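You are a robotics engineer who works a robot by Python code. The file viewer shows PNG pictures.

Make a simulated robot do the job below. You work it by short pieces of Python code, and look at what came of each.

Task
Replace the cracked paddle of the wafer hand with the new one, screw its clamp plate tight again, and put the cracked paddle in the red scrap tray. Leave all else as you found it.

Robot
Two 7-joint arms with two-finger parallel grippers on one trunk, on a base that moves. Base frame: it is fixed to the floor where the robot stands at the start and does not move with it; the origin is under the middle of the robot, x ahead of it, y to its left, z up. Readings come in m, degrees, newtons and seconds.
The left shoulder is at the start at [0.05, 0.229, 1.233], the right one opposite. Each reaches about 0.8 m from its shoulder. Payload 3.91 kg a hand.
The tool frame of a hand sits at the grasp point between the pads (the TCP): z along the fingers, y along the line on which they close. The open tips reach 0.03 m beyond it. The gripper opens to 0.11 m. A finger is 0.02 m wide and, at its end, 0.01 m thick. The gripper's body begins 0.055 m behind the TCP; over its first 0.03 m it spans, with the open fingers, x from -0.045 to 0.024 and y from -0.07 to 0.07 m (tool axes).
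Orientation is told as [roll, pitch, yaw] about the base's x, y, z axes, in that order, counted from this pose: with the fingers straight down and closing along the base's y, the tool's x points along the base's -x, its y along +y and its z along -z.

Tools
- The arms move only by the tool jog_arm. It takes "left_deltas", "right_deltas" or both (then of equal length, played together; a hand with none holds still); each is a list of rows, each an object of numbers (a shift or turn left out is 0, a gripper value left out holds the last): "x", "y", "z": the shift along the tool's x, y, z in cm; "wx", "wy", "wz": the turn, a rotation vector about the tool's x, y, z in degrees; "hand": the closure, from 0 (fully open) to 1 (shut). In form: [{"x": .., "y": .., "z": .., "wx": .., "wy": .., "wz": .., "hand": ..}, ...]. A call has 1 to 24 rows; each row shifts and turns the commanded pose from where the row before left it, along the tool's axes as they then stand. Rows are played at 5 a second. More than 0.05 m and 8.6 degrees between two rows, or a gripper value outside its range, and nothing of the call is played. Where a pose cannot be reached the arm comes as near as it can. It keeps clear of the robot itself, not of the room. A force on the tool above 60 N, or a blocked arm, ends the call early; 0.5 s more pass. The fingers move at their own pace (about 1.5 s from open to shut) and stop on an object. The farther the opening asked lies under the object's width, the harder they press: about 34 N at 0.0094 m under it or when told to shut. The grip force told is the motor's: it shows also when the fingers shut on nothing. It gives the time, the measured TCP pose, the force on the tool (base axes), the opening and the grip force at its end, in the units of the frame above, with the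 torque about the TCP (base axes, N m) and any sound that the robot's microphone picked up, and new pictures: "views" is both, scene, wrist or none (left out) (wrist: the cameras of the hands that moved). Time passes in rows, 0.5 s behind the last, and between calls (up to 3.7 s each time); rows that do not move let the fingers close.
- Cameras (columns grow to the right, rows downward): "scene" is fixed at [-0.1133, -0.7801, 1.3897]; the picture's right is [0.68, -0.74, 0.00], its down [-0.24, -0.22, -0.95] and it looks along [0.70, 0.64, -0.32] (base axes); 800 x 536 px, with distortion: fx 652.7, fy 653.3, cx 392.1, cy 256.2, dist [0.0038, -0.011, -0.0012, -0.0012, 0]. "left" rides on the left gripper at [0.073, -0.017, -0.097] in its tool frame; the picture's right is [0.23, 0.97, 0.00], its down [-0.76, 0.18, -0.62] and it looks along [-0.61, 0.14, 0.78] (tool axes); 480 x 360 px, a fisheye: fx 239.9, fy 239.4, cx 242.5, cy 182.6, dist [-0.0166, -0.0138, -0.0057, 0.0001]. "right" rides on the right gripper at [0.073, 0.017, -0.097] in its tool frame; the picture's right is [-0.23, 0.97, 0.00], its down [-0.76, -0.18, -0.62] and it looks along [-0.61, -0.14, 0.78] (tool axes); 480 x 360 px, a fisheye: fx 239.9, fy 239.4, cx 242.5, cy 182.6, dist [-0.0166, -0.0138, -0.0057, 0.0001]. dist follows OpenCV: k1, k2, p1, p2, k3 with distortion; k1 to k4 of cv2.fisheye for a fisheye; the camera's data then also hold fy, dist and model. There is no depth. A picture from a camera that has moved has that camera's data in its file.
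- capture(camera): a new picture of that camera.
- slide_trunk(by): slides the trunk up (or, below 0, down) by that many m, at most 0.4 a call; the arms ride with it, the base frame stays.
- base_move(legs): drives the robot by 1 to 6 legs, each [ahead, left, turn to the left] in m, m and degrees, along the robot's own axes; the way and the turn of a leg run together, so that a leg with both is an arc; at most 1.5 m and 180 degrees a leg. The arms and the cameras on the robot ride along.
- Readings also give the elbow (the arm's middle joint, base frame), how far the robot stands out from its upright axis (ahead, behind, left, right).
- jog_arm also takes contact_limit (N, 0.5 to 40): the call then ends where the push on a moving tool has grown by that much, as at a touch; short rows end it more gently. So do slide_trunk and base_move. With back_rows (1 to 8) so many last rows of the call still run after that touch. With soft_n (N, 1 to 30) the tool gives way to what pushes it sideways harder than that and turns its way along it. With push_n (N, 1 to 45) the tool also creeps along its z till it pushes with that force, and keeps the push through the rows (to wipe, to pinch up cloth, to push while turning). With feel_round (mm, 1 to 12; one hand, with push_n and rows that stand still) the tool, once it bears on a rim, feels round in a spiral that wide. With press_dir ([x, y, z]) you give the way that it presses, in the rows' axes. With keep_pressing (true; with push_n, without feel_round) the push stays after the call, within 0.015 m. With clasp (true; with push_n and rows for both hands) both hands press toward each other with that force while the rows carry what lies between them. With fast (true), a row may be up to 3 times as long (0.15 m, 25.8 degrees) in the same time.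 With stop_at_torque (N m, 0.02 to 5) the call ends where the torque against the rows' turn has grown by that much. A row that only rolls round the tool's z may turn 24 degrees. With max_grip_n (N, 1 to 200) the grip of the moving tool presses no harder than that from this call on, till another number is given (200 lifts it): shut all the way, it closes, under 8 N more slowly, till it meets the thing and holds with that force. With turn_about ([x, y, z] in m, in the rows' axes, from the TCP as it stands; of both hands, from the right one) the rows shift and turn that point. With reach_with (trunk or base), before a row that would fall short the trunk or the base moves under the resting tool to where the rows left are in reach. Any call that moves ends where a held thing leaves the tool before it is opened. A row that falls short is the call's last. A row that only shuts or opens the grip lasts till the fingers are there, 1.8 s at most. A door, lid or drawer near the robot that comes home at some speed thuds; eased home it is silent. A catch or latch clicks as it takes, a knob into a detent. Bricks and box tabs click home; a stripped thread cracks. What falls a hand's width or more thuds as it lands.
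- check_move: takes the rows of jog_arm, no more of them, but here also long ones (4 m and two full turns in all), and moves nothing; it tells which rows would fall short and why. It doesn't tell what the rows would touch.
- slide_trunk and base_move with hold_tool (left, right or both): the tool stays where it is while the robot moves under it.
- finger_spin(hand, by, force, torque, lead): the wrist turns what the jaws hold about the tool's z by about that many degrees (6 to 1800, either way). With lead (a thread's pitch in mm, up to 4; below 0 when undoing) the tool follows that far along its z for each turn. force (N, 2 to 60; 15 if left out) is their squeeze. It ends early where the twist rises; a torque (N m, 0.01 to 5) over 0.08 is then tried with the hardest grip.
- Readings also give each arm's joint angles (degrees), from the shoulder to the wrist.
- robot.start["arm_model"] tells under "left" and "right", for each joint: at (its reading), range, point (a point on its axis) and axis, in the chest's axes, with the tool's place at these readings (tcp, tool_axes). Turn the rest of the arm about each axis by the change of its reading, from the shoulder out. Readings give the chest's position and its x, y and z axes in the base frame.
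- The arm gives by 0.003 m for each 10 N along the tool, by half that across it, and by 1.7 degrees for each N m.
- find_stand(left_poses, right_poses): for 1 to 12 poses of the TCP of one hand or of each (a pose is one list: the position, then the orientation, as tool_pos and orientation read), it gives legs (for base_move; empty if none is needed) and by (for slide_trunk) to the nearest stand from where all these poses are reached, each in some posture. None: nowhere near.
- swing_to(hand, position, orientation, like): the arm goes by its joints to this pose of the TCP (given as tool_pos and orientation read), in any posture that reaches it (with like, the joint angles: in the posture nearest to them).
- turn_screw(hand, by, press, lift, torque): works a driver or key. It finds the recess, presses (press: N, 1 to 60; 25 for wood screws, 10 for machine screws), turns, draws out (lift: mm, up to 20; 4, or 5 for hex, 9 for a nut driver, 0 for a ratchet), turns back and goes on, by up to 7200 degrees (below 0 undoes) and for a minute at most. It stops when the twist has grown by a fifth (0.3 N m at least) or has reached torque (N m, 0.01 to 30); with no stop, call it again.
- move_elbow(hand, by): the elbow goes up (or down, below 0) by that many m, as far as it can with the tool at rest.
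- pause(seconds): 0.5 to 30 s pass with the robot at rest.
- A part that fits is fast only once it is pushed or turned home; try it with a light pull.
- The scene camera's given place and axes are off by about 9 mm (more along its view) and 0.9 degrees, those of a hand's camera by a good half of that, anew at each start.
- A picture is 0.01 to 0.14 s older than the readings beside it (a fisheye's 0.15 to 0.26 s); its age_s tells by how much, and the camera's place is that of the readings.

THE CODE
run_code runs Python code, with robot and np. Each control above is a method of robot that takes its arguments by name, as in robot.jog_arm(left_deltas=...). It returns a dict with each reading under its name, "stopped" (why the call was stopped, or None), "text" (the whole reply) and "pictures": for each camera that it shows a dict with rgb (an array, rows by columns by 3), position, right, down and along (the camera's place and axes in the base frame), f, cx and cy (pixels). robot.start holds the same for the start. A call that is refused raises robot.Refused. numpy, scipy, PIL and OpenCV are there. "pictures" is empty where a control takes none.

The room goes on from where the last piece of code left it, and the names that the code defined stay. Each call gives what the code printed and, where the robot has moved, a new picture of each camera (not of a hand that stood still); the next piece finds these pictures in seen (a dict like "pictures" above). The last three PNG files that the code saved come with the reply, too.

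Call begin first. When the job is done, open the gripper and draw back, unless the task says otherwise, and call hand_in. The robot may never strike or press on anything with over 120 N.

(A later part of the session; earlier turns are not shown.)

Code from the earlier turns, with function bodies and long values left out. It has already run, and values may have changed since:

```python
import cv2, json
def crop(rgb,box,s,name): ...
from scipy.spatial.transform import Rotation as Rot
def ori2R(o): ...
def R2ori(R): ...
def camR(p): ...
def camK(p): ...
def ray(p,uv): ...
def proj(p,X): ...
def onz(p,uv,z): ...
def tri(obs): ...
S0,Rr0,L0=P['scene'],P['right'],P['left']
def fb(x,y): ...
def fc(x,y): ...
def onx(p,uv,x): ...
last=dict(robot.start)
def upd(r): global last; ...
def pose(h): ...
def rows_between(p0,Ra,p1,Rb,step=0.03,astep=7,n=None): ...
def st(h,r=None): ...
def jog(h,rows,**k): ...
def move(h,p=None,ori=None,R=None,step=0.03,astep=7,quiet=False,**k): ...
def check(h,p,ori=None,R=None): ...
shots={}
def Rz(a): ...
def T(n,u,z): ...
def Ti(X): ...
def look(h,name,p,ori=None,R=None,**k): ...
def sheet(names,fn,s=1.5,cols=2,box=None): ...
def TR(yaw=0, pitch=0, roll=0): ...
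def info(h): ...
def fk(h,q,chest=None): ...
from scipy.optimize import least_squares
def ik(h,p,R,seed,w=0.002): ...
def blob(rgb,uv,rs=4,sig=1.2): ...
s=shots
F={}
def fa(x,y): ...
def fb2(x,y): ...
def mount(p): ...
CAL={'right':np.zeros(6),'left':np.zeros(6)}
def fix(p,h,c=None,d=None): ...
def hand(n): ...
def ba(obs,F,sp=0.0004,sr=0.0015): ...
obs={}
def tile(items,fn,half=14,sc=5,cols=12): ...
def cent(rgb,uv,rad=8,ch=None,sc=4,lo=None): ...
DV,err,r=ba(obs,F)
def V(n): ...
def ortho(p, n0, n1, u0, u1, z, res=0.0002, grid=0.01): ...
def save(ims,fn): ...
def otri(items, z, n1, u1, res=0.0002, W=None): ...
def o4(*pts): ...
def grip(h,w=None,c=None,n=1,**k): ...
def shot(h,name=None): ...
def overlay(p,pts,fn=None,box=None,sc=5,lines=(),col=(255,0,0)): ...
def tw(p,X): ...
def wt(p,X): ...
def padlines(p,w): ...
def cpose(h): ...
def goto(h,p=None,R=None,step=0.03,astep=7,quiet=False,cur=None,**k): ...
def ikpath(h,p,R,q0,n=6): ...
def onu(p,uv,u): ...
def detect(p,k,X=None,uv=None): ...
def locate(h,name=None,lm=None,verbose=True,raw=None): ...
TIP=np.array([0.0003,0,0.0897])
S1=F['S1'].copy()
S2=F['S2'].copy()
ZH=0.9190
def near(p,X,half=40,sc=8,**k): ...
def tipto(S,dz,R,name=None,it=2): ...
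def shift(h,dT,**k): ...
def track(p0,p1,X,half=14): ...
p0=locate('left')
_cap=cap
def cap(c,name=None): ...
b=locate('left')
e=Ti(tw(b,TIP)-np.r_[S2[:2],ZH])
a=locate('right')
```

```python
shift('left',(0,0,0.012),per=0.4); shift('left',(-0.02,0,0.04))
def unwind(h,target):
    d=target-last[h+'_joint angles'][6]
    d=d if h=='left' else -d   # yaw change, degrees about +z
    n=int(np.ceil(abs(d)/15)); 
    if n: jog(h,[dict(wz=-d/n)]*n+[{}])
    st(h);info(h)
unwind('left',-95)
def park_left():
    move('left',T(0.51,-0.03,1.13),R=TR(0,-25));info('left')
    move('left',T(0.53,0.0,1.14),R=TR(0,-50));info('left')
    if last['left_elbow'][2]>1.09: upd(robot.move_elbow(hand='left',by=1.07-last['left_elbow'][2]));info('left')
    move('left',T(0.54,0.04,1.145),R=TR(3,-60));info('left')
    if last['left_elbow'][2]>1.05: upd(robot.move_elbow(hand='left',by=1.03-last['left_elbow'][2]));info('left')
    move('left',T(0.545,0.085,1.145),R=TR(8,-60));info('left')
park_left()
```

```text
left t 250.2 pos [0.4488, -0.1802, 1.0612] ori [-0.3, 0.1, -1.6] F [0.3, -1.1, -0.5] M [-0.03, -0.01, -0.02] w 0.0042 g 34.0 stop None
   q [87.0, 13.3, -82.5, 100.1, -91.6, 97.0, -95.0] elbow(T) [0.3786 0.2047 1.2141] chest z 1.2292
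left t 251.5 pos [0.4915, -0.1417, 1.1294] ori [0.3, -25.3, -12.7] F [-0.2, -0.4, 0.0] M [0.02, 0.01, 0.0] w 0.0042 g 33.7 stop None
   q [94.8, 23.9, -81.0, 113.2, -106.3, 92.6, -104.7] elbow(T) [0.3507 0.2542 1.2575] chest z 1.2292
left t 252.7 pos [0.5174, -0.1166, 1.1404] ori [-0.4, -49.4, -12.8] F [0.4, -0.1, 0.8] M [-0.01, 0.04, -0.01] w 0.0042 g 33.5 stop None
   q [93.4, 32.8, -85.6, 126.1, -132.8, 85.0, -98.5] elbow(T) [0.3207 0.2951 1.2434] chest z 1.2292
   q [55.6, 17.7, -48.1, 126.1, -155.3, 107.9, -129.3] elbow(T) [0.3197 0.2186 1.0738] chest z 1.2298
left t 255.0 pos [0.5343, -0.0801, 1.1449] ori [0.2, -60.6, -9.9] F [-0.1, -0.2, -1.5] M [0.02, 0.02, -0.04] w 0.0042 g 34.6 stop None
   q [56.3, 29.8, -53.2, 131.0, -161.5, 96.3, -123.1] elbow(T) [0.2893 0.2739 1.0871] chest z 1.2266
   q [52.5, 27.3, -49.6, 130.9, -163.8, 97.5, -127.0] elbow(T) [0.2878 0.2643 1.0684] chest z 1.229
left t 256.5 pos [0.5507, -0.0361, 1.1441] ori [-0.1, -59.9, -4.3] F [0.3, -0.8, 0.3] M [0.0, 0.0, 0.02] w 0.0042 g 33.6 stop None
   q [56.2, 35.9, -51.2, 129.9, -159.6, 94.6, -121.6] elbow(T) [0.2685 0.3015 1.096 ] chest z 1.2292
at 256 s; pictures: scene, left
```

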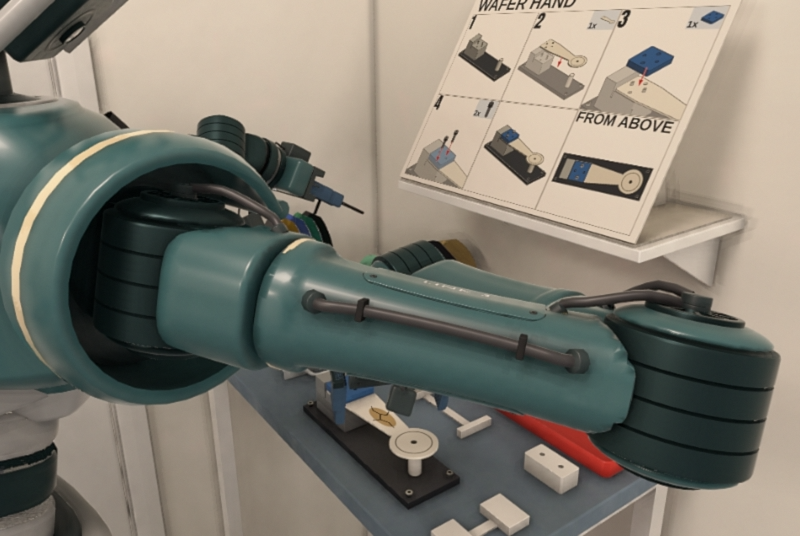

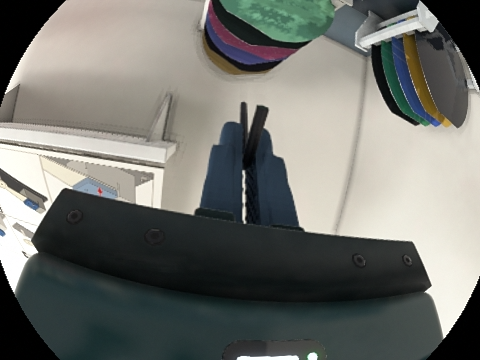

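```python
views=[('rk',T(0.475,-0.10,0.965),TR(0)),('rl',T(0.51,-0.10,0.965),TR(0)),('rm',T(0.482,-0.10,0.965),TR(-90)),('rn',T(0.482,-0.07,0.965),TR(-90)),
       ('ro',T(0.47,-0.09,0.965),TR(-170)),('rp',T(0.475,-0.09,0.965),TR(-45)),('rq',T(0.475,-0.10,0.965),TR(60))]
move('right',T(0.47,-0.15,0.99),R=TR(20))
for n,p,R in views:
    c=check('right',p,R=R)
    if 'every row is in reach' not in c: print(n,c); continue
    r=move('right',p,R=R); cap('right',n); info('right')
    if r['stopped']: break
sheet([n for n,_,_ in views if n in shots],'a.png',1.0,4)
```

```text
right t 258.6 pos [0.4268, -0.25, 0.9903] ori [-0.4, 0.2, 7.3] F [0.8, 0.8, 0.3] M [0.0, -0.01, -0.02] w 0.11 g 0.0 stop None
right t 259.8 pos [0.4416, -0.2002, 0.9642] ori [0.4, 0.0, -12.5] F [-0.1, 0.0, 0.2] M [-0.04, 0.02, 0.02] w 0.11 g 0.0 stop None
   q [76.3, 23.3, -88.7, 107.2, -103.2, 89.4, -83.8] elbow(T) [ 0.4938 -0.4003  1.1608] chest z 1.2292
right t 261.2 pos [0.4763, -0.2101, 0.9645] ori [0.3, 0.2, -13.0] F [0.2, -0.5, 0.0] M [0.02, -0.01, 0.01] w 0.11 g 0.0 stop None
   q [77.0, 23.7, -88.1, 101.0, -102.3, 88.7, -89.8] elbow(T) [ 0.4887 -0.4013  1.1629] chest z 1.2292
right t 264.8 pos [0.446, -0.2043, 0.9647] ori [0.0, -0.2, -102.3] F [0.0, 0.2, 0.5] M [-0.01, 0.02, -0.05] w 0.11 g 0.1 stop None
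   q [70.9, 23.1, -82.4, 106.3, -106.9, 95.0, 3.8] elbow(T) [ 0.4844 -0.4006  1.1357] chest z 1.2292
right t 266.3 pos [0.4556, -0.1724, 0.9641] ori [-0.1, -0.2, -102.5] F [0.6, 0.6, -0.2] M [0.01, 0.0, -0.01] w 0.11 g 0.3 stop None
   q [71.5, 17.1, -82.7, 100.5, -107.1, 94.9, 4.0] elbow(T) [ 0.4844 -0.3692  1.135 ] chest z 1.2292
right t 269.8 pos [0.4383, -0.1936, 0.9668] ori [-0.2, 0.0, 177.3] F [0.1, -0.1, -0.2] M [-0.02, 0.04, -0.02] w 0.11 g 0.2 stop None
   q [65.9, 20.6, -76.9, 106.9, -110.5, 99.9, 84.7] elbow(T) [ 0.4798 -0.3888  1.1113] chest z 1.2279
right t 274.3 pos [0.444, -0.1915, 0.965] ori [0.1, -0.1, -57.7] F [0.0, -0.1, -0.1] M [0.01, 0.0, 0.02] w 0.11 g 0.0 stop None
   q [75.8, 21.4, -87.7, 105.5, -103.6, 90.8, -38.4] elbow(T) [ 0.4911 -0.3913  1.1565] chest z 1.2279
right t 278.6 pos [0.442, -0.2025, 0.965] ori [-0.1, 0.0, 47.6] F [-0.3, 0.3, 0.0] M [-0.02, 0.0, 0.01] w 0.11 g 0.0 stop None
   q [81.4, 23.2, -94.1, 107.3, -99.9, 85.3, -142.7] elbow(T) [ 0.4977 -0.398   1.1839] chest z 1.2279
at 279 s; pictures: scene, right, a.png
```

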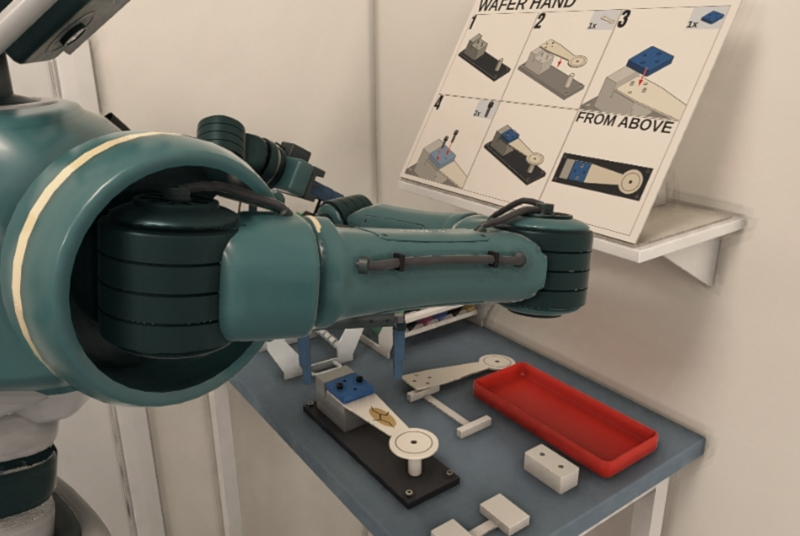

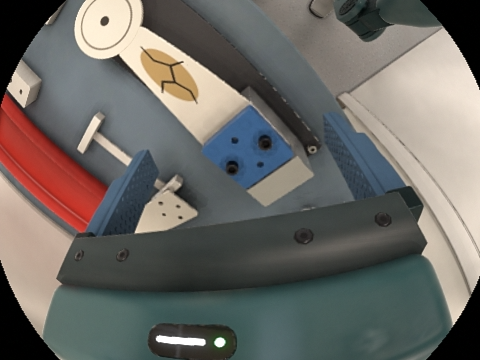

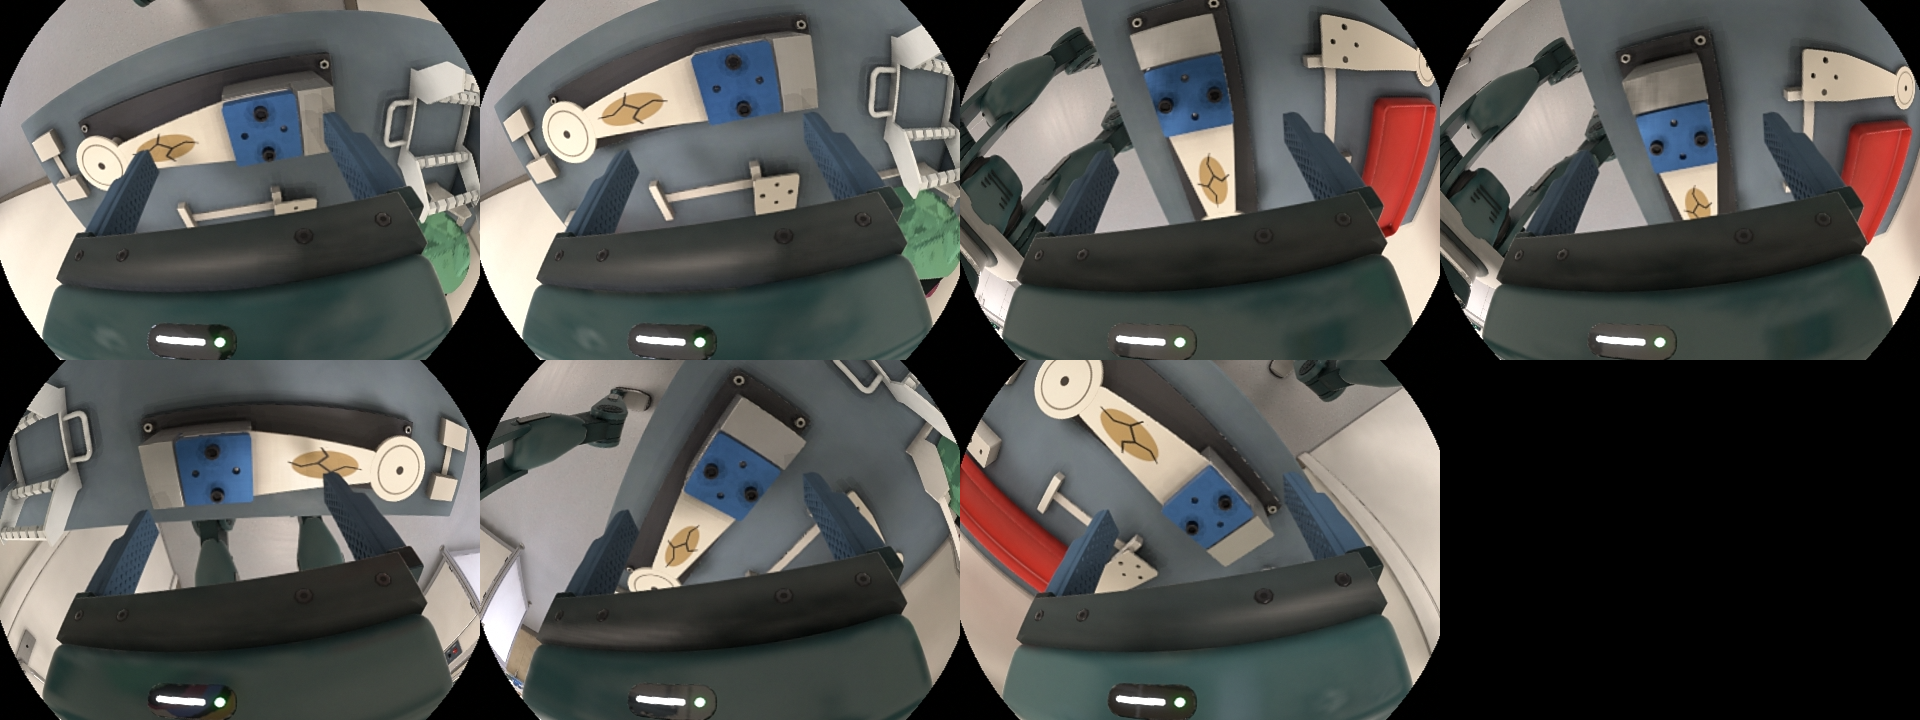

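```python
F['S1b']=F['S1']+[0,0,0.0008];F['S2b']=F['S2']+[0,0,0.0008]
new={}
for n in ['rk','rl','rm','rn','ro','rp','rq']:
    q=locate('right',raw=s[n],lm=['D','P1','P2','B1','B2','B3'])
    for k in ['D','P1','P2','B1','B2','B3','B4','N1','N2','N3','N4','ND','S1b','S2b']:
        c=detect(q,k)
        if c is not None and np.linalg.norm(c-proj(q,F[k]))<(3.5 if k in('B4','ND') else 2): new[n,k]=c
for n in ['rd','ri','la','le','lb','rb','ra']:
    q=V(n)
    for k in ['N1','N2','N3','N4','ND']:
        c=detect(q,k)
        if c is not None and np.linalg.norm(c-proj(q,F[k]))<1.5: new[n,k]=c
tile([(s[n]['rgb'],uv,[(uv,(255,0,0))],n+k) for (n,k),uv in sorted(new.items(),key=lambda a:a[0][::-1])],'a.png',12,5,13)
```

```text
loc right T [ 0.4752 -0.0982  0.9641] ori [0.31 0.08 0.13] corr mm [ 0.5 -0.6  0.1] lm {'D': 0.1, 'P1': 0.0, 'P2': 0.0, 'B1': 0.1, 'B3': 0.1}
  loc right T [ 0.5101 -0.1009  0.9643] ori [ 0.31  0.13 -0.36] corr mm [-0.5 -0.2 -0.2] lm {'D': 0.0, 'P1': 0.1, 'P2': 0.0, 'B1': 0.2, 'B3': 0.1}
  loc right T [ 0.4808 -0.1014  0.9648] ori [ -0.    -0.16 -89.87] corr mm [ 0.5 -0.6  0.1] lm {'P1': 0.0, 'P2': 0.1, 'B3': 0.0}
  loc right T [ 0.4826 -0.0691  0.9641] ori [  0.    -0.14 -89.79] corr mm [ 0.1 -0.9 -0.2] lm {'P1': 0.1, 'P2': 0.1, 'B3': 0.1}
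  loc right T [ 0.4705 -0.0922  0.9664] ori [  -0.14   -0.04 -170.09] corr mm [-0.3  0.2  0. ] lm {'D': 0.4, 'P1': 0.1, 'P2': 0.1, 'B2': 0.5}
  loc right T [ 0.4762 -0.0897  0.9648] ori [  0.11  -0.11 -45.13] corr mm [ 0.1 -0.5  0.1] lm {'P1': 0.2, 'P2': 0.1, 'B3': 0.1}
  loc right T [ 0.4753 -0.0999  0.9646] ori [-0.11  0.01 60.12] corr mm [-0.2  0.5  0.1] lm {'D': 0.1, 'P1': 0.1, 'P2': 0.2, 'B3': 0.2}
at 279 s; pictures: a.png
```

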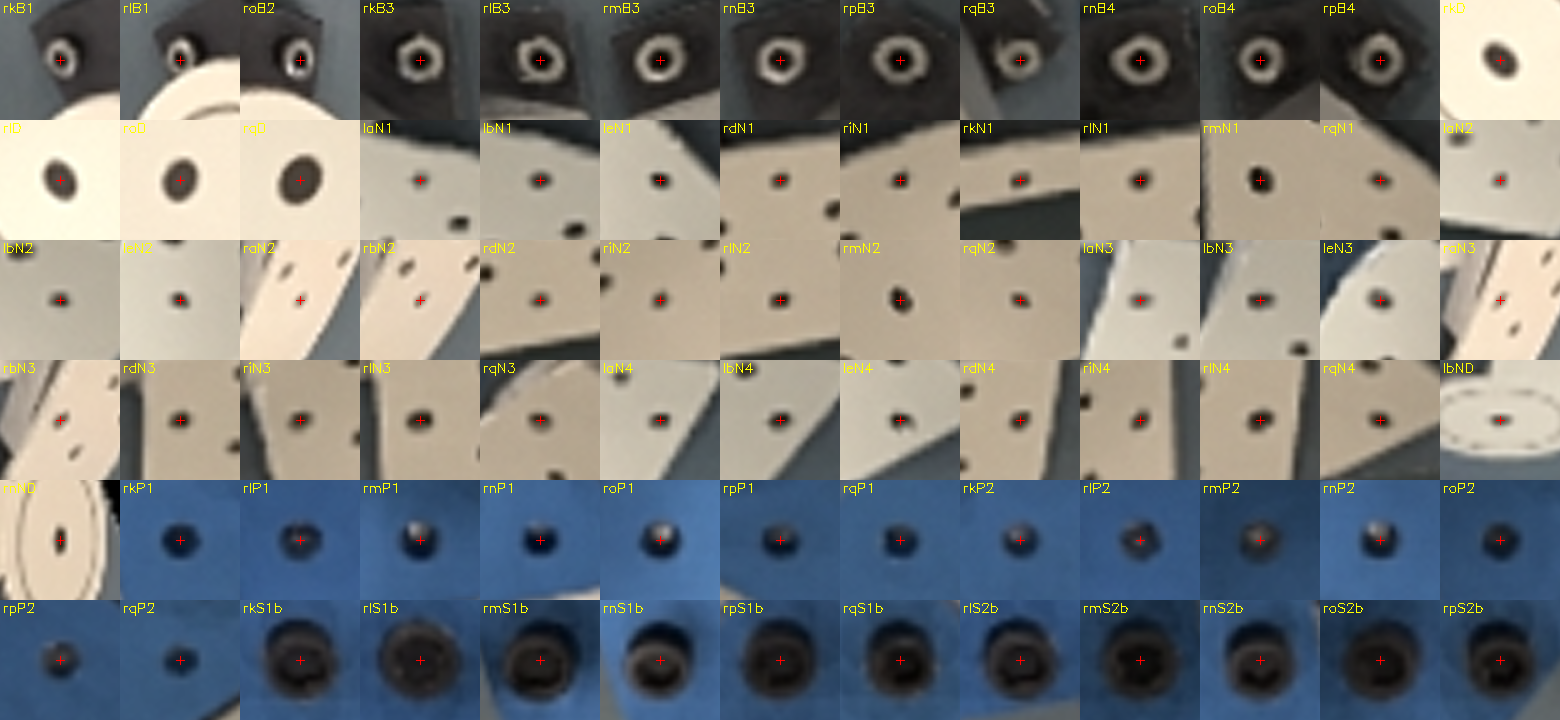

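```python
obs.update(new)
for n in('rm','rn'):
    q=locate('right',raw=s[n],lm=['P1','P2','B3'],verbose=False)
    for k in['N1','N2','N3','N4']:
        b_,v=blob(q['rgb'],proj(q,F[k]),4,1.5); c=cent(q['rgb'],b_,6)
        if c is not None: obs[n,k]=c
DV0,err,r=ba(obs,F,sp=0.0006);DV.update(DV0)
for h in CAL: print(h,CAL[h][:3]*1000,np.degrees(CAL[h][3:]))
for k in F: print(k,np.round(Ti(F[k])*1000,1),'n',sum(kk==k for n,kk in err),'rms %.2f'%np.sqrt(np.mean([e@e for (n,kk),e in err.items() if kk==k])))
save([ortho(V(n),0.44,0.525,-0.125,-0.02,0.9134,0.00018) for n in('rl','rm','ro')],'a.png')
save([ortho(V(n),0.44,0.525,-0.27,-0.09,0.9036,0.0002) for n in('rl','ro')],'b.png')
crop(s['rk']['rgb'],(200,50,350,180),8,'c.png')
```

```text
right [-4.0224  3.6629 -2.7692] [ 0.0494  0.0482 -0.5533]
left [-7.1789  1.3863  2.1216] [-0.0333 -0.2812  0.2472]
D [ 483.4 -227.1  903.4] n 19 rms 0.11
P1 [482.7 -93.1 912.9] n 20 rms 0.11
P2 [482.6 -65.1 913. ] n 20 rms 0.10
S1 [466.8 -79.  916.2] n 13 rms 0.09
S2 [498.9 -78.9 915.9] n 11 rms 0.09
B1 [ 452.7 -259.3  865.2] n 12 rms 0.12
B2 [ 514.7 -259.   865.2] n 3 rms 0.13
B3 [451.4 -17.3 865.8] n 16 rms 0.11
H1 [ 624.2 -339.   873.5] n 4 rms 0.07
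H2 [ 624.  -308.9  873.7] n 4 rms 0.09
ND [772.4 -73.6 855.2] n 4 rms 0.18
N1 [610.3 -58.4 866.2] n 12 rms 0.15
N2 [638.  -61.  864.4] n 13 rms 0.11
N3 [622.9 -75.7 866.1] n 13 rms 0.18
N4 [625.6 -43.8 864.3] n 11 rms 0.18
B4 [513.3 -16.9 866.1] n 3 rms 0.10
S1b [466.8 -79.  917.4] n 6 rms 0.18
S2b [498.7 -78.8 917.5] n 5 rms 0.19
at 279 s; pictures: a.png, b.png, c.png
```

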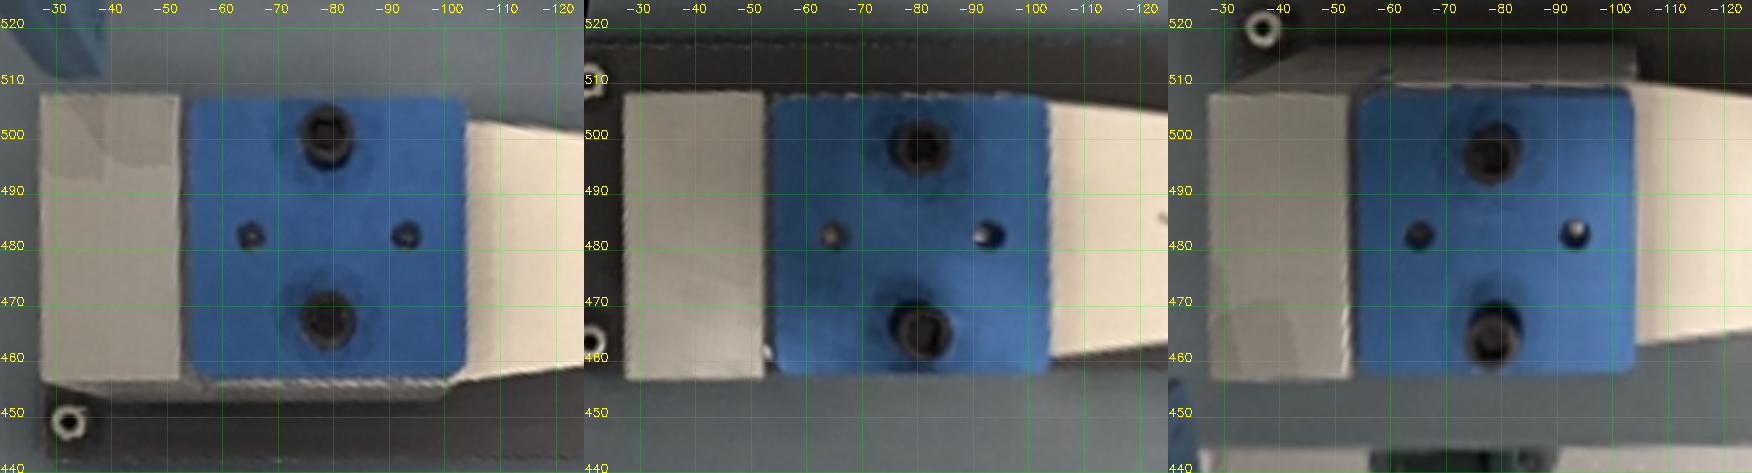

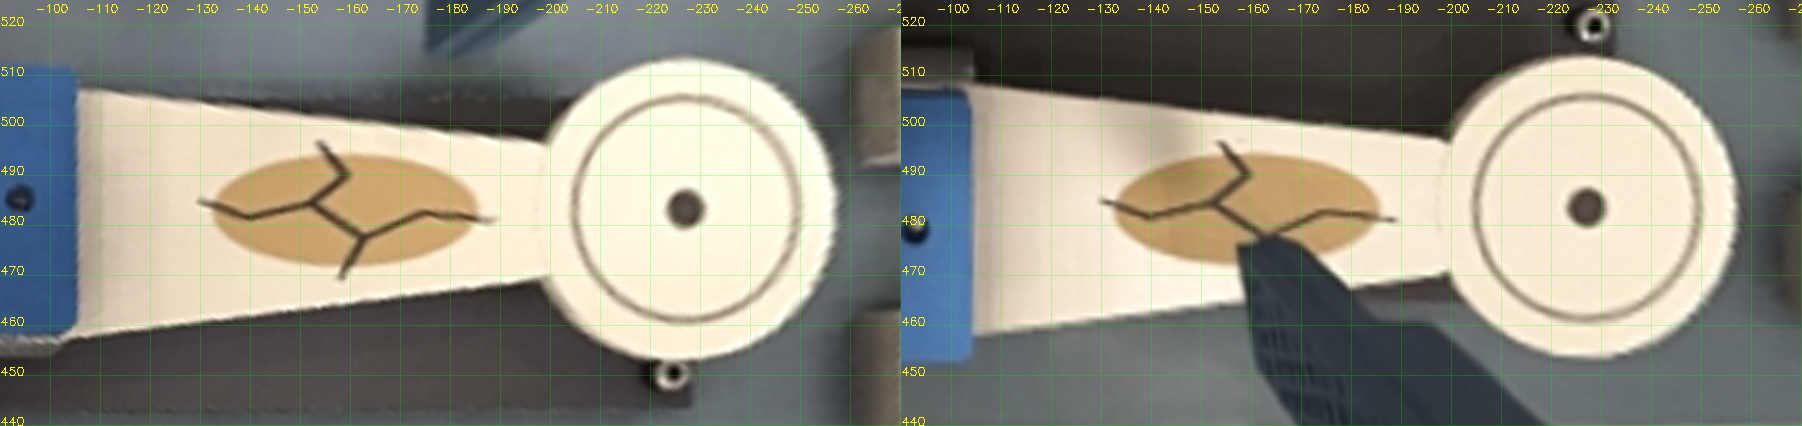

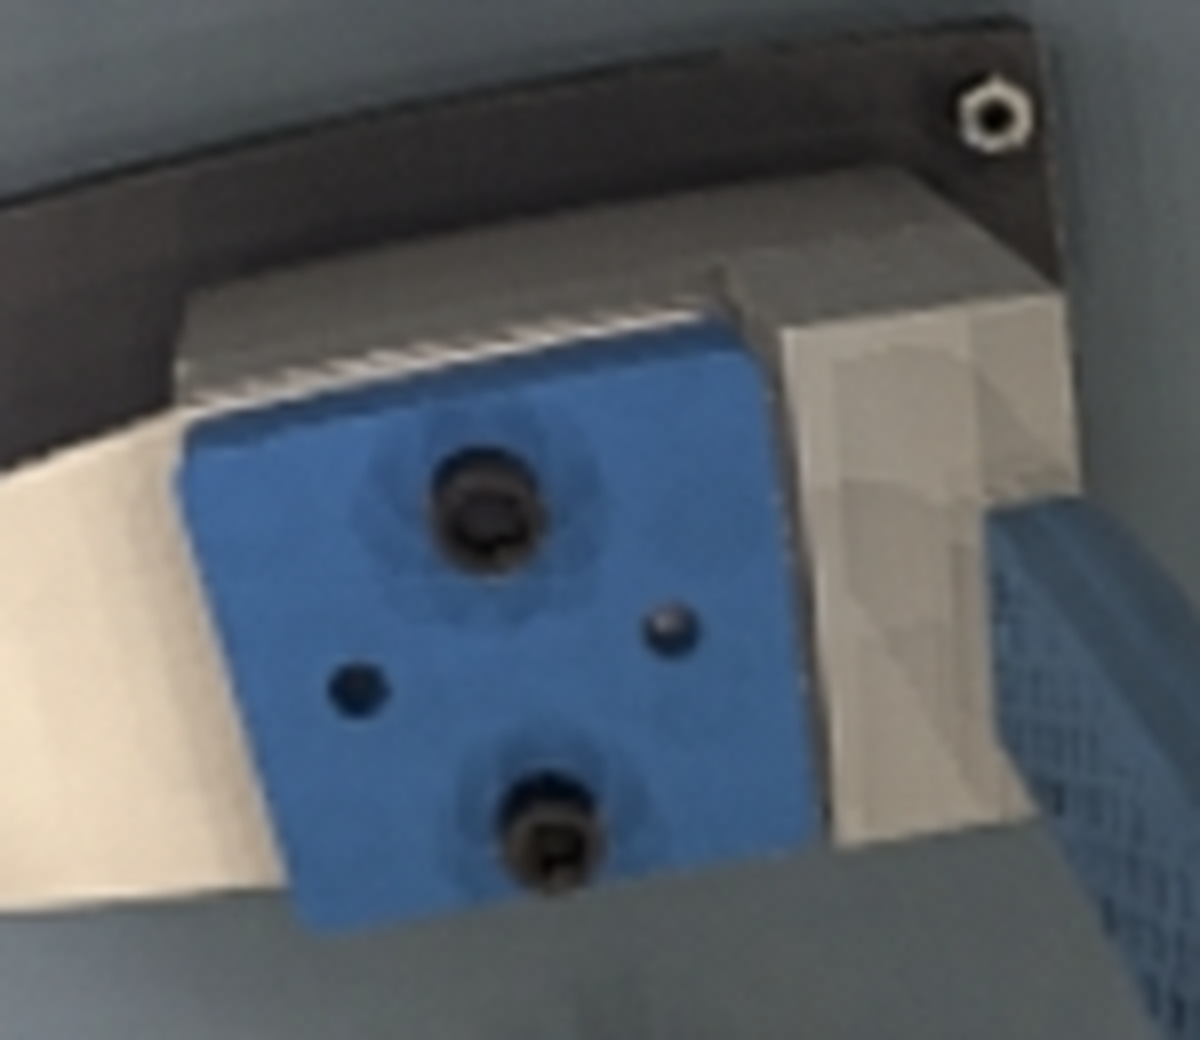

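```python
LM=['D','P1','P2','B1','B2','B3','B4','H1','H2','N1','N2','N3','N4']
S1=T(0.4667,-0.0791,0.913);S2=T(0.4987,-0.0789,0.913)
def servo(h,p,R,off=np.zeros(3),tol=0.0004,it=4,name=None,step=0.015,**k):
    # bring tool point 'off' to p, using landmark fixes
    for i in range(it+1):
        b=locate(h,name,verbose=False); e=tw(b,off)-p; ea=Rot.from_matrix(b['R']@R.T).as_rotvec(degrees=True)
        if (np.linalg.norm(e[:2])<tol and abs(e[2])<2*tol and np.linalg.norm(ea)<0.45) or i==it: break
        r=goto(h,p-R@off,R,step=step,cur=(b['tcp'],b['R']),quiet=True,**k)
        if r['stopped']: print('STOP',r['stopped']); b=locate(h,name,verbose=False); e=tw(b,off)-p; break
    print('servo it',i,'err mm',np.round(Ti(e)*1000,2),'deg',np.round(Ti(ea),2),'lm',list(b['obs'])); st(h)
    return b
FT=np.array([0,-0.0004,0.0293])  # middle between the right fingertips
move('right',T(0.47,-0.085,0.97),R=TR(0))
grip('right',0.018)
b=servo('right',S1+[0,0,0.012],TR(0),FT)
near(b,S1,fn='a.png',pts=[tw(b,FT),S1+[0,0,0.006]],lines=padlines(b,last['right_width']))
```

```text
right t 282.1 pos [0.4388, -0.1856, 0.9719] ori [-0.1, 0.0, -12.6] F [-0.1, 0.4, 0.3] M [0.0, 0.0, 0.02] w 0.11 g 0.1 stop None
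right t 283.9 pos [0.4389, -0.1856, 0.9719] ori [-0.1, 0.1, -12.6] F [0.2, 0.3, 0.4] M [-0.02, -0.03, 0.05] w 0.0186 g 0.1 stop None
servo it 4 err mm [-0.59  0.15 -0.25] deg [0.17 0.04 0.32] lm ['D', 'B1', 'B3', 'B4']
right t 289.2 pos [0.4371, -0.1792, 0.9544] ori [0.2, 0.1, -12.4] F [-0.2, -0.8, 0.7] M [0.01, 0.01, 0.03] w 0.0186 g 0.1 stop None
at 289 s; pictures: scene, right, a.png
```

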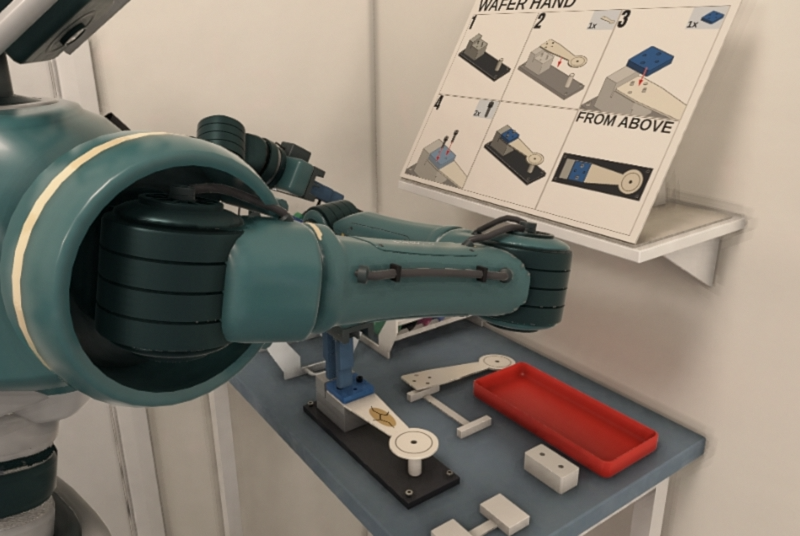

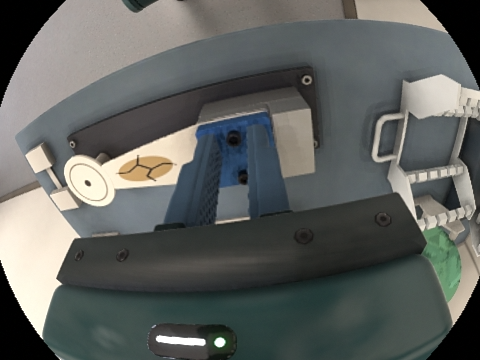

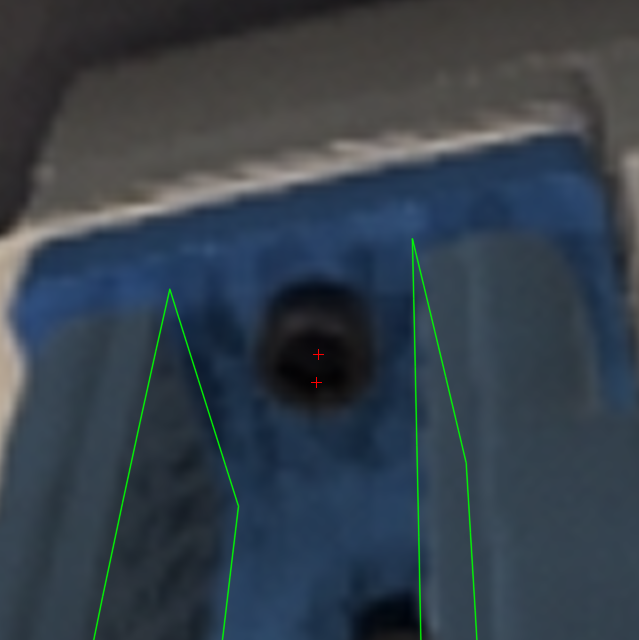

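```python
shift('right',(0.0004,0,-0.008),per=0.4);st('right')
r=jog('right',[dict(z=0.05)]*14,contact_limit=3);st('right');print(r['stopped'])
b=locate('right');st('right');print('tip',Ti(tw(b,FT))*1000)
near(b,S1,fn='a.png',pts=[tw(b,FT),S1+[0,0,0.006]],lines=padlines(b,last['right_width']))
```

```text
right t 290.1 pos [0.4389, -0.1793, 0.9457] ori [0.2, 0.1, -12.4] F [-0.5, -0.5, -0.2] M [-0.01, 0.02, 0.02] w 0.0186 g 0.1 stop None
right t 292.8 pos [0.4399, -0.1787, 0.9419] ori [0.2, 0.0, -12.4] F [0.2, 0.8, 0.4] M [-0.03, 0.02, 0.02] w 0.0186 g 0.5 stop stopped in row 11 (right hand): the force on the tool changed by as much as was asked; the commanded pose now lies on the row's line, as far along as the tool got
stopped in row 11 (right hand): the force on the tool changed by as much as was asked; the commanded pose now lies on the row's line, as far along as the tool got
  loc right T [ 0.4669 -0.0779  0.9428] ori [0.07 0.01 0.35] corr mm [-0.9 -0.5 -0.3] lm {'D': 0.1, 'B1': 0.1, 'B3': 0.1}
right t 293.4 pos [0.4399, -0.1787, 0.9419] ori [0.2, 0.0, -12.4] F [0.4, 0.1, -0.1] M [-0.01, 0.0, 0.0] w 0.0186 g 0.0 stop None
tip [466.9248 -78.2596 913.4829]
at 293 s; pictures: scene, right, a.png
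```

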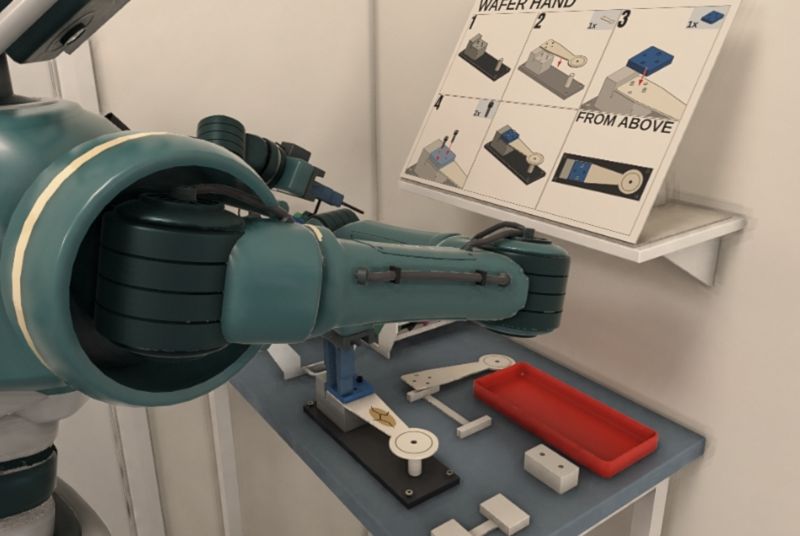

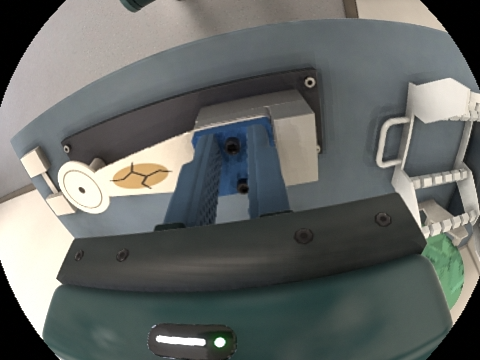

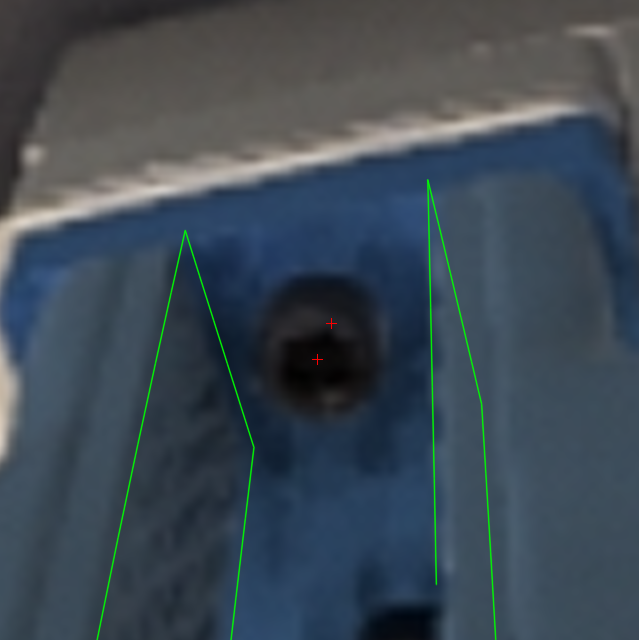

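```python
FT=np.array([0,-0.0004,0.0296])
shift('right',(0,-0.0007,0.0011))
b=locate('right');print('tip',Ti(tw(b,FT))*1000)
def tail(r): print(r['text'][r['text'].find('chest axes'):].split('\n',1)[-1] if 'chest axes' in r['text'] else r['text'])
r=upd(robot.finger_spin(hand='right',by=-1080,force=15,lead=-0.8));st('right');info('right');tail(r)
b=locate('right');print('tip',Ti(tw(b,FT))*1000)
near(b,S1,fn='a.png',pts=[tw(b,FT),S1+[0,0,0.006]],lines=padlines(b,last['right_width']))
```

```text
loc right T [ 0.4671 -0.0779  0.9436] ori [0.09 0.03 0.34] corr mm [ 0.2  0.4 -0.3] lm {'D': 0.2, 'P1': 0.9, 'B1': 0.1, 'B3': 0.3}
tip [467.0953 -78.2708 914.0305]
right t 358.9 pos [0.4376, -0.1789, 0.9469] ori [-0.3, -0.6, 58.5] F [0.7, 0.0, -0.3] M [-0.01, -0.01, -0.01] w 0.017 g 0.1 stop None
   q [82.6, 18.8, -98.6, 104.9, -100.3, 80.9, -151.2] elbow(T) [ 0.4956 -0.3744  1.1838] chest z 1.2279
fingers rolled: -970.0
strokes: 6
  loc right T [ 0.4663 -0.0789  0.9469] ori [-0.26 -0.55 71.21] corr mm [-0.7  0.3 -0.2] lm {'P1': 0.0, 'B3': 0.1, 'N1': 0.1, 'N2': 0.2, 'N3': 0.3, 'N4': 0.1}
tip [466.8529 -78.8074 917.3172]
at 360 s; pictures: scene, right, a.png
```

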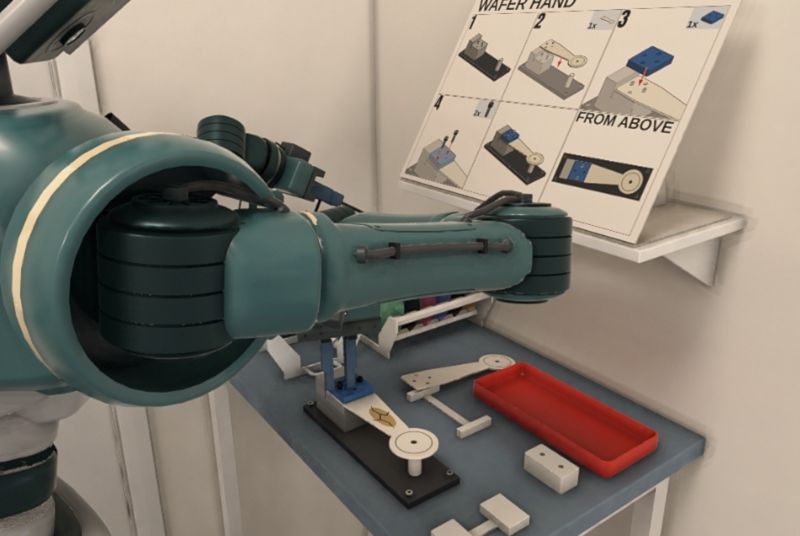

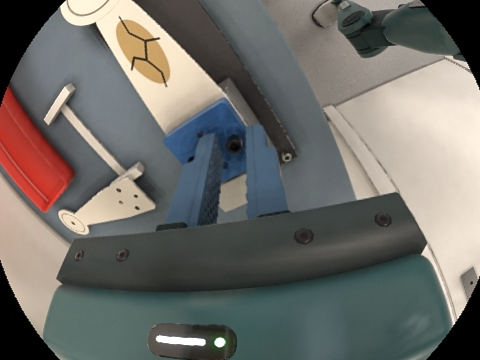

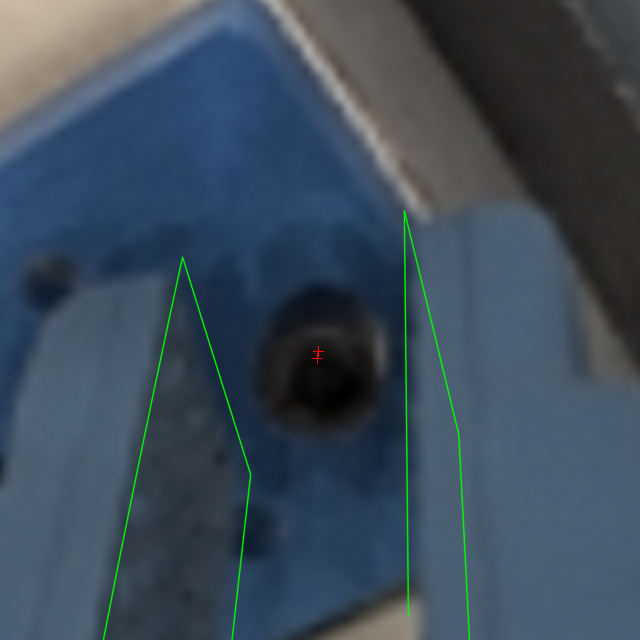

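```python
shift('right',(0,0,-0.0005))
r=upd(robot.finger_spin(hand='right',by=-1800,force=15,lead=-0.8));st('right');info('right');tail(r)
b=locate('right');print('tip',Ti(tw(b,FT))*1000)
near(b,S1,fn='a.png',pts=[tw(b,FT),S1+[0,0,0.006],S1+[0,0,0.011],S1+[0,0,0.016]],lines=padlines(b,last['right_width']))
```

```text
right t 398.8 pos [0.4382, -0.1788, 0.9519] ori [-0.3, -0.3, 59.3] F [-0.9, -0.2, -0.5] M [0.02, -0.01, 0.01] w 0.0087 g 19.1 stop it has come off its thread and is still held
   q [83.1, 18.8, -98.4, 105.1, -99.6, 81.4, -151.9] elbow(T) [ 0.497  -0.3761  1.1917] chest z 1.2279
fingers rolled: -540.0
strokes: 4
stopped: it has come off its thread and is still held
  loc right T [ 0.4661 -0.0793  0.9514] ori [-0.27 -0.3  72.03] corr mm [-1.1 -0.4 -0.3] lm {'P1': 0.2, 'B3': 0.1, 'N1': 0.1, 'N2': 0.1, 'N3': 0.1, 'N4': 0.2}
tip [466.6463 -79.2992 921.8501]
at 399 s; pictures: scene, right, a.png
```

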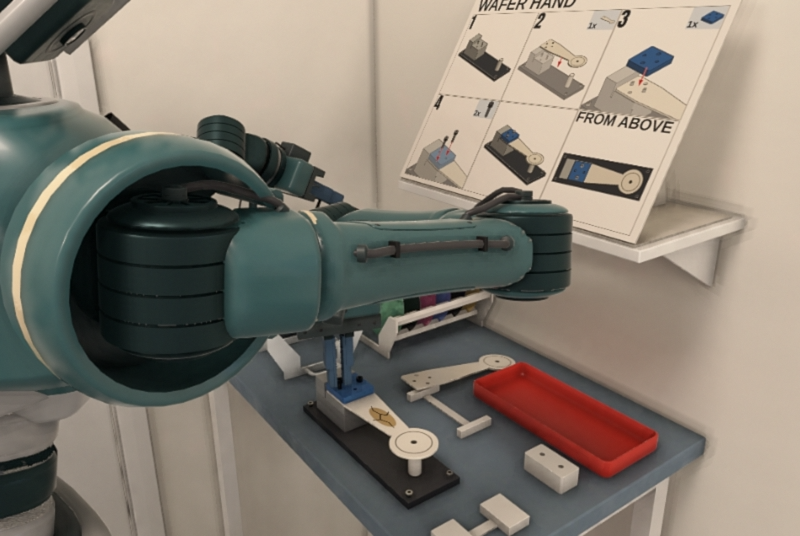

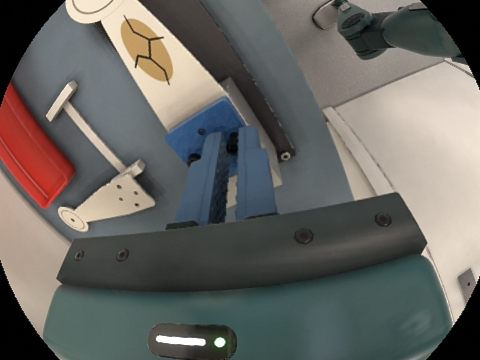

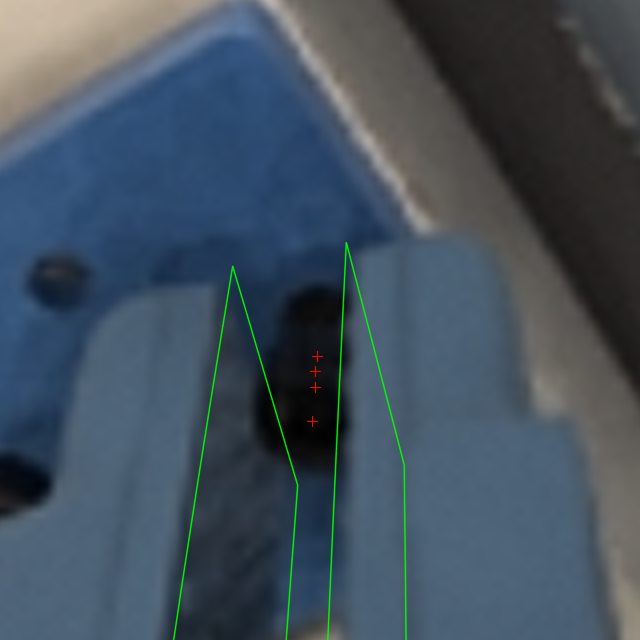

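```python
r=shift('right',(0,0,0.03),per=0.3,contact_limit=6);st('right')
b=locate('right','scr1');print('tip',Ti(tw(b,FT))*1000)
near(b,tw(b,FT+[0,0,0.01]),fn='a.png',pts=[tw(b,FT+[0,0,z]) for z in(-0.005,0,0.01,0.02)],half=35,sc=12)
crop(cap('scene')['rgb'],(290,300,410,420),7,'b.png')
```

```text
right t 401.9 pos [0.4372, -0.1799, 0.9806] ori [-0.3, -0.4, 59.3] F [0.7, -0.3, -0.1] M [-0.01, 0.0, -0.01] w 0.0087 g 19.1 stop None
  loc right T [ 0.4665 -0.0796  0.9816] ori [-0.22 -0.29 72.07] corr mm [ 0.   0.2 -0.2] lm {'P1': 0.1, 'B3': 0.1, 'N1': 0.2, 'N2': 0.1, 'N3': 0.3, 'N4': 0.2}
tip [467.0169 -79.5964 951.9608]
at 403 s; pictures: scene, right, a.png, b.png
```

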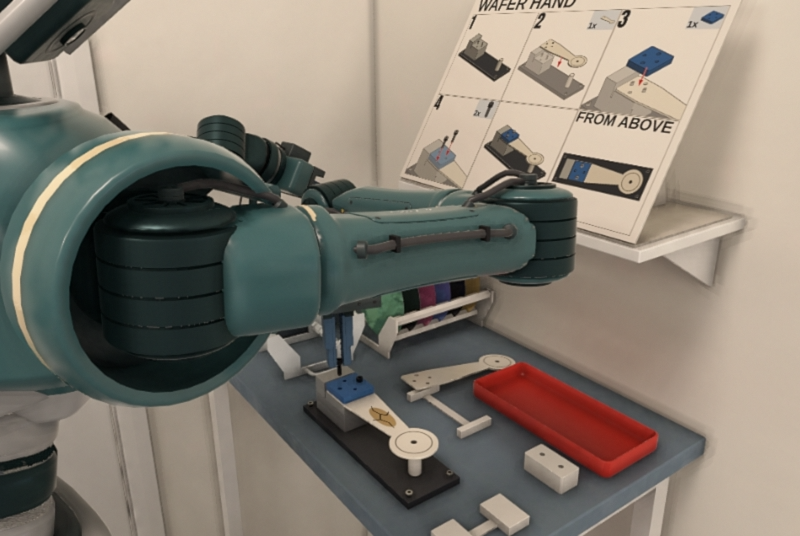

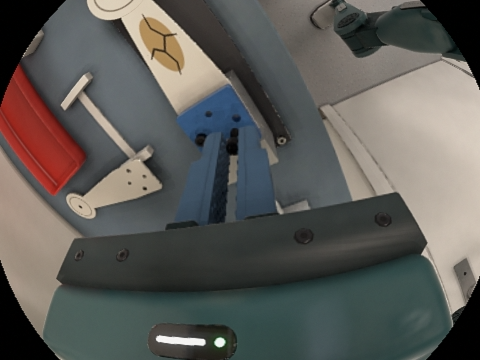

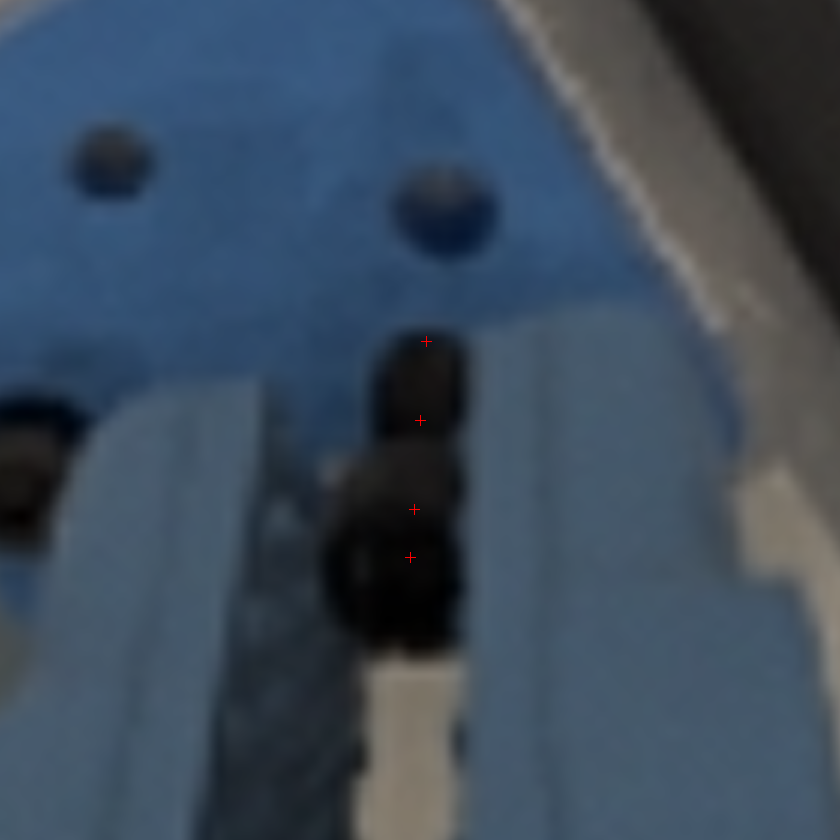

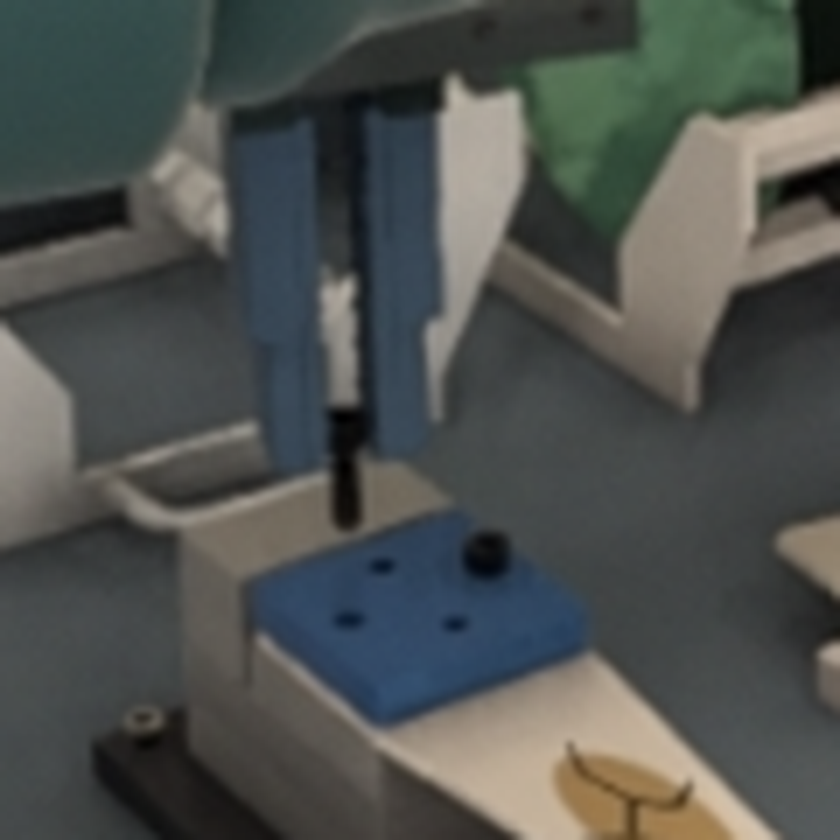

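```python
sc_obs={'D':fb(401,366),'B1':fb(387,517),'B2':fb(509,457),'B3':fb(92,249),'H1':fb(843,439),'H2':fb(787,403),'P1':fb(226,207),'P2':fb(193,183),'ND':fb(651,124),
 'N1':fb(403,183),'N2':fb(448,172),'N3':fb(443,190),'N4':fb(408,166)}
for k in sc_obs:
    b_,v=blob(S0['rgb'],sc_obs[k],1,1.0); sc_obs[k]=b_
def sfix(p,d):
    q=dict(p);q['position']=p['position']+d[:3];q['right'],q['down'],q['along']=(Rot.from_rotvec(d[3:]).as_matrix()@camR(p)).T;return q
f=lambda d: np.r_[((proj(sfix(S0,d),[F[k] for k in sc_obs])-np.array(list(sc_obs.values())))/0.3).ravel(),d/np.array([.007]*3+[.012]*3)]
rs=least_squares(f,np.zeros(6),loss='soft_l1',x_scale=1e-3);SD=rs.x;print(SD[:3]*1000,np.degrees(SD[3:]),np.round(f(SD)[:-6]*0.3,1))
SC=sfix(S0,SD)
pl=shot('left','lpark')
A=overlay(pl,[],None,(100,80,200,190),7);B=overlay(SC,[],None,(380,150,480,260),7)
save([A,B],'a.png')
sc=sfix(cap('scene'),SD);pts=fk('right',last['right_joint angles'])[2]
w=pts[5];print(Ti(w),np.linalg.norm(w-sc['position']))
overlay(sc,[w],'b.png',(260,130,420,290),5)
```

```text
[ 18.3262  11.2769 -10.0867] [ 0.2781  0.5887 -0.324 ] [-0.  -0.2  0.2 -0.   0.  -0.   0.3 -0.  -0.1  0.2 -0.  -0.  -0.2  0.1  0.   0.   0.2  0.  -0.1 -0.  -0.1 -0.  -0.2  0.   0.1 -0. ]
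[ 0.4649 -0.0794  1.172 ] 0.8198820282091197
at 403 s; pictures: a.png, b.png
```

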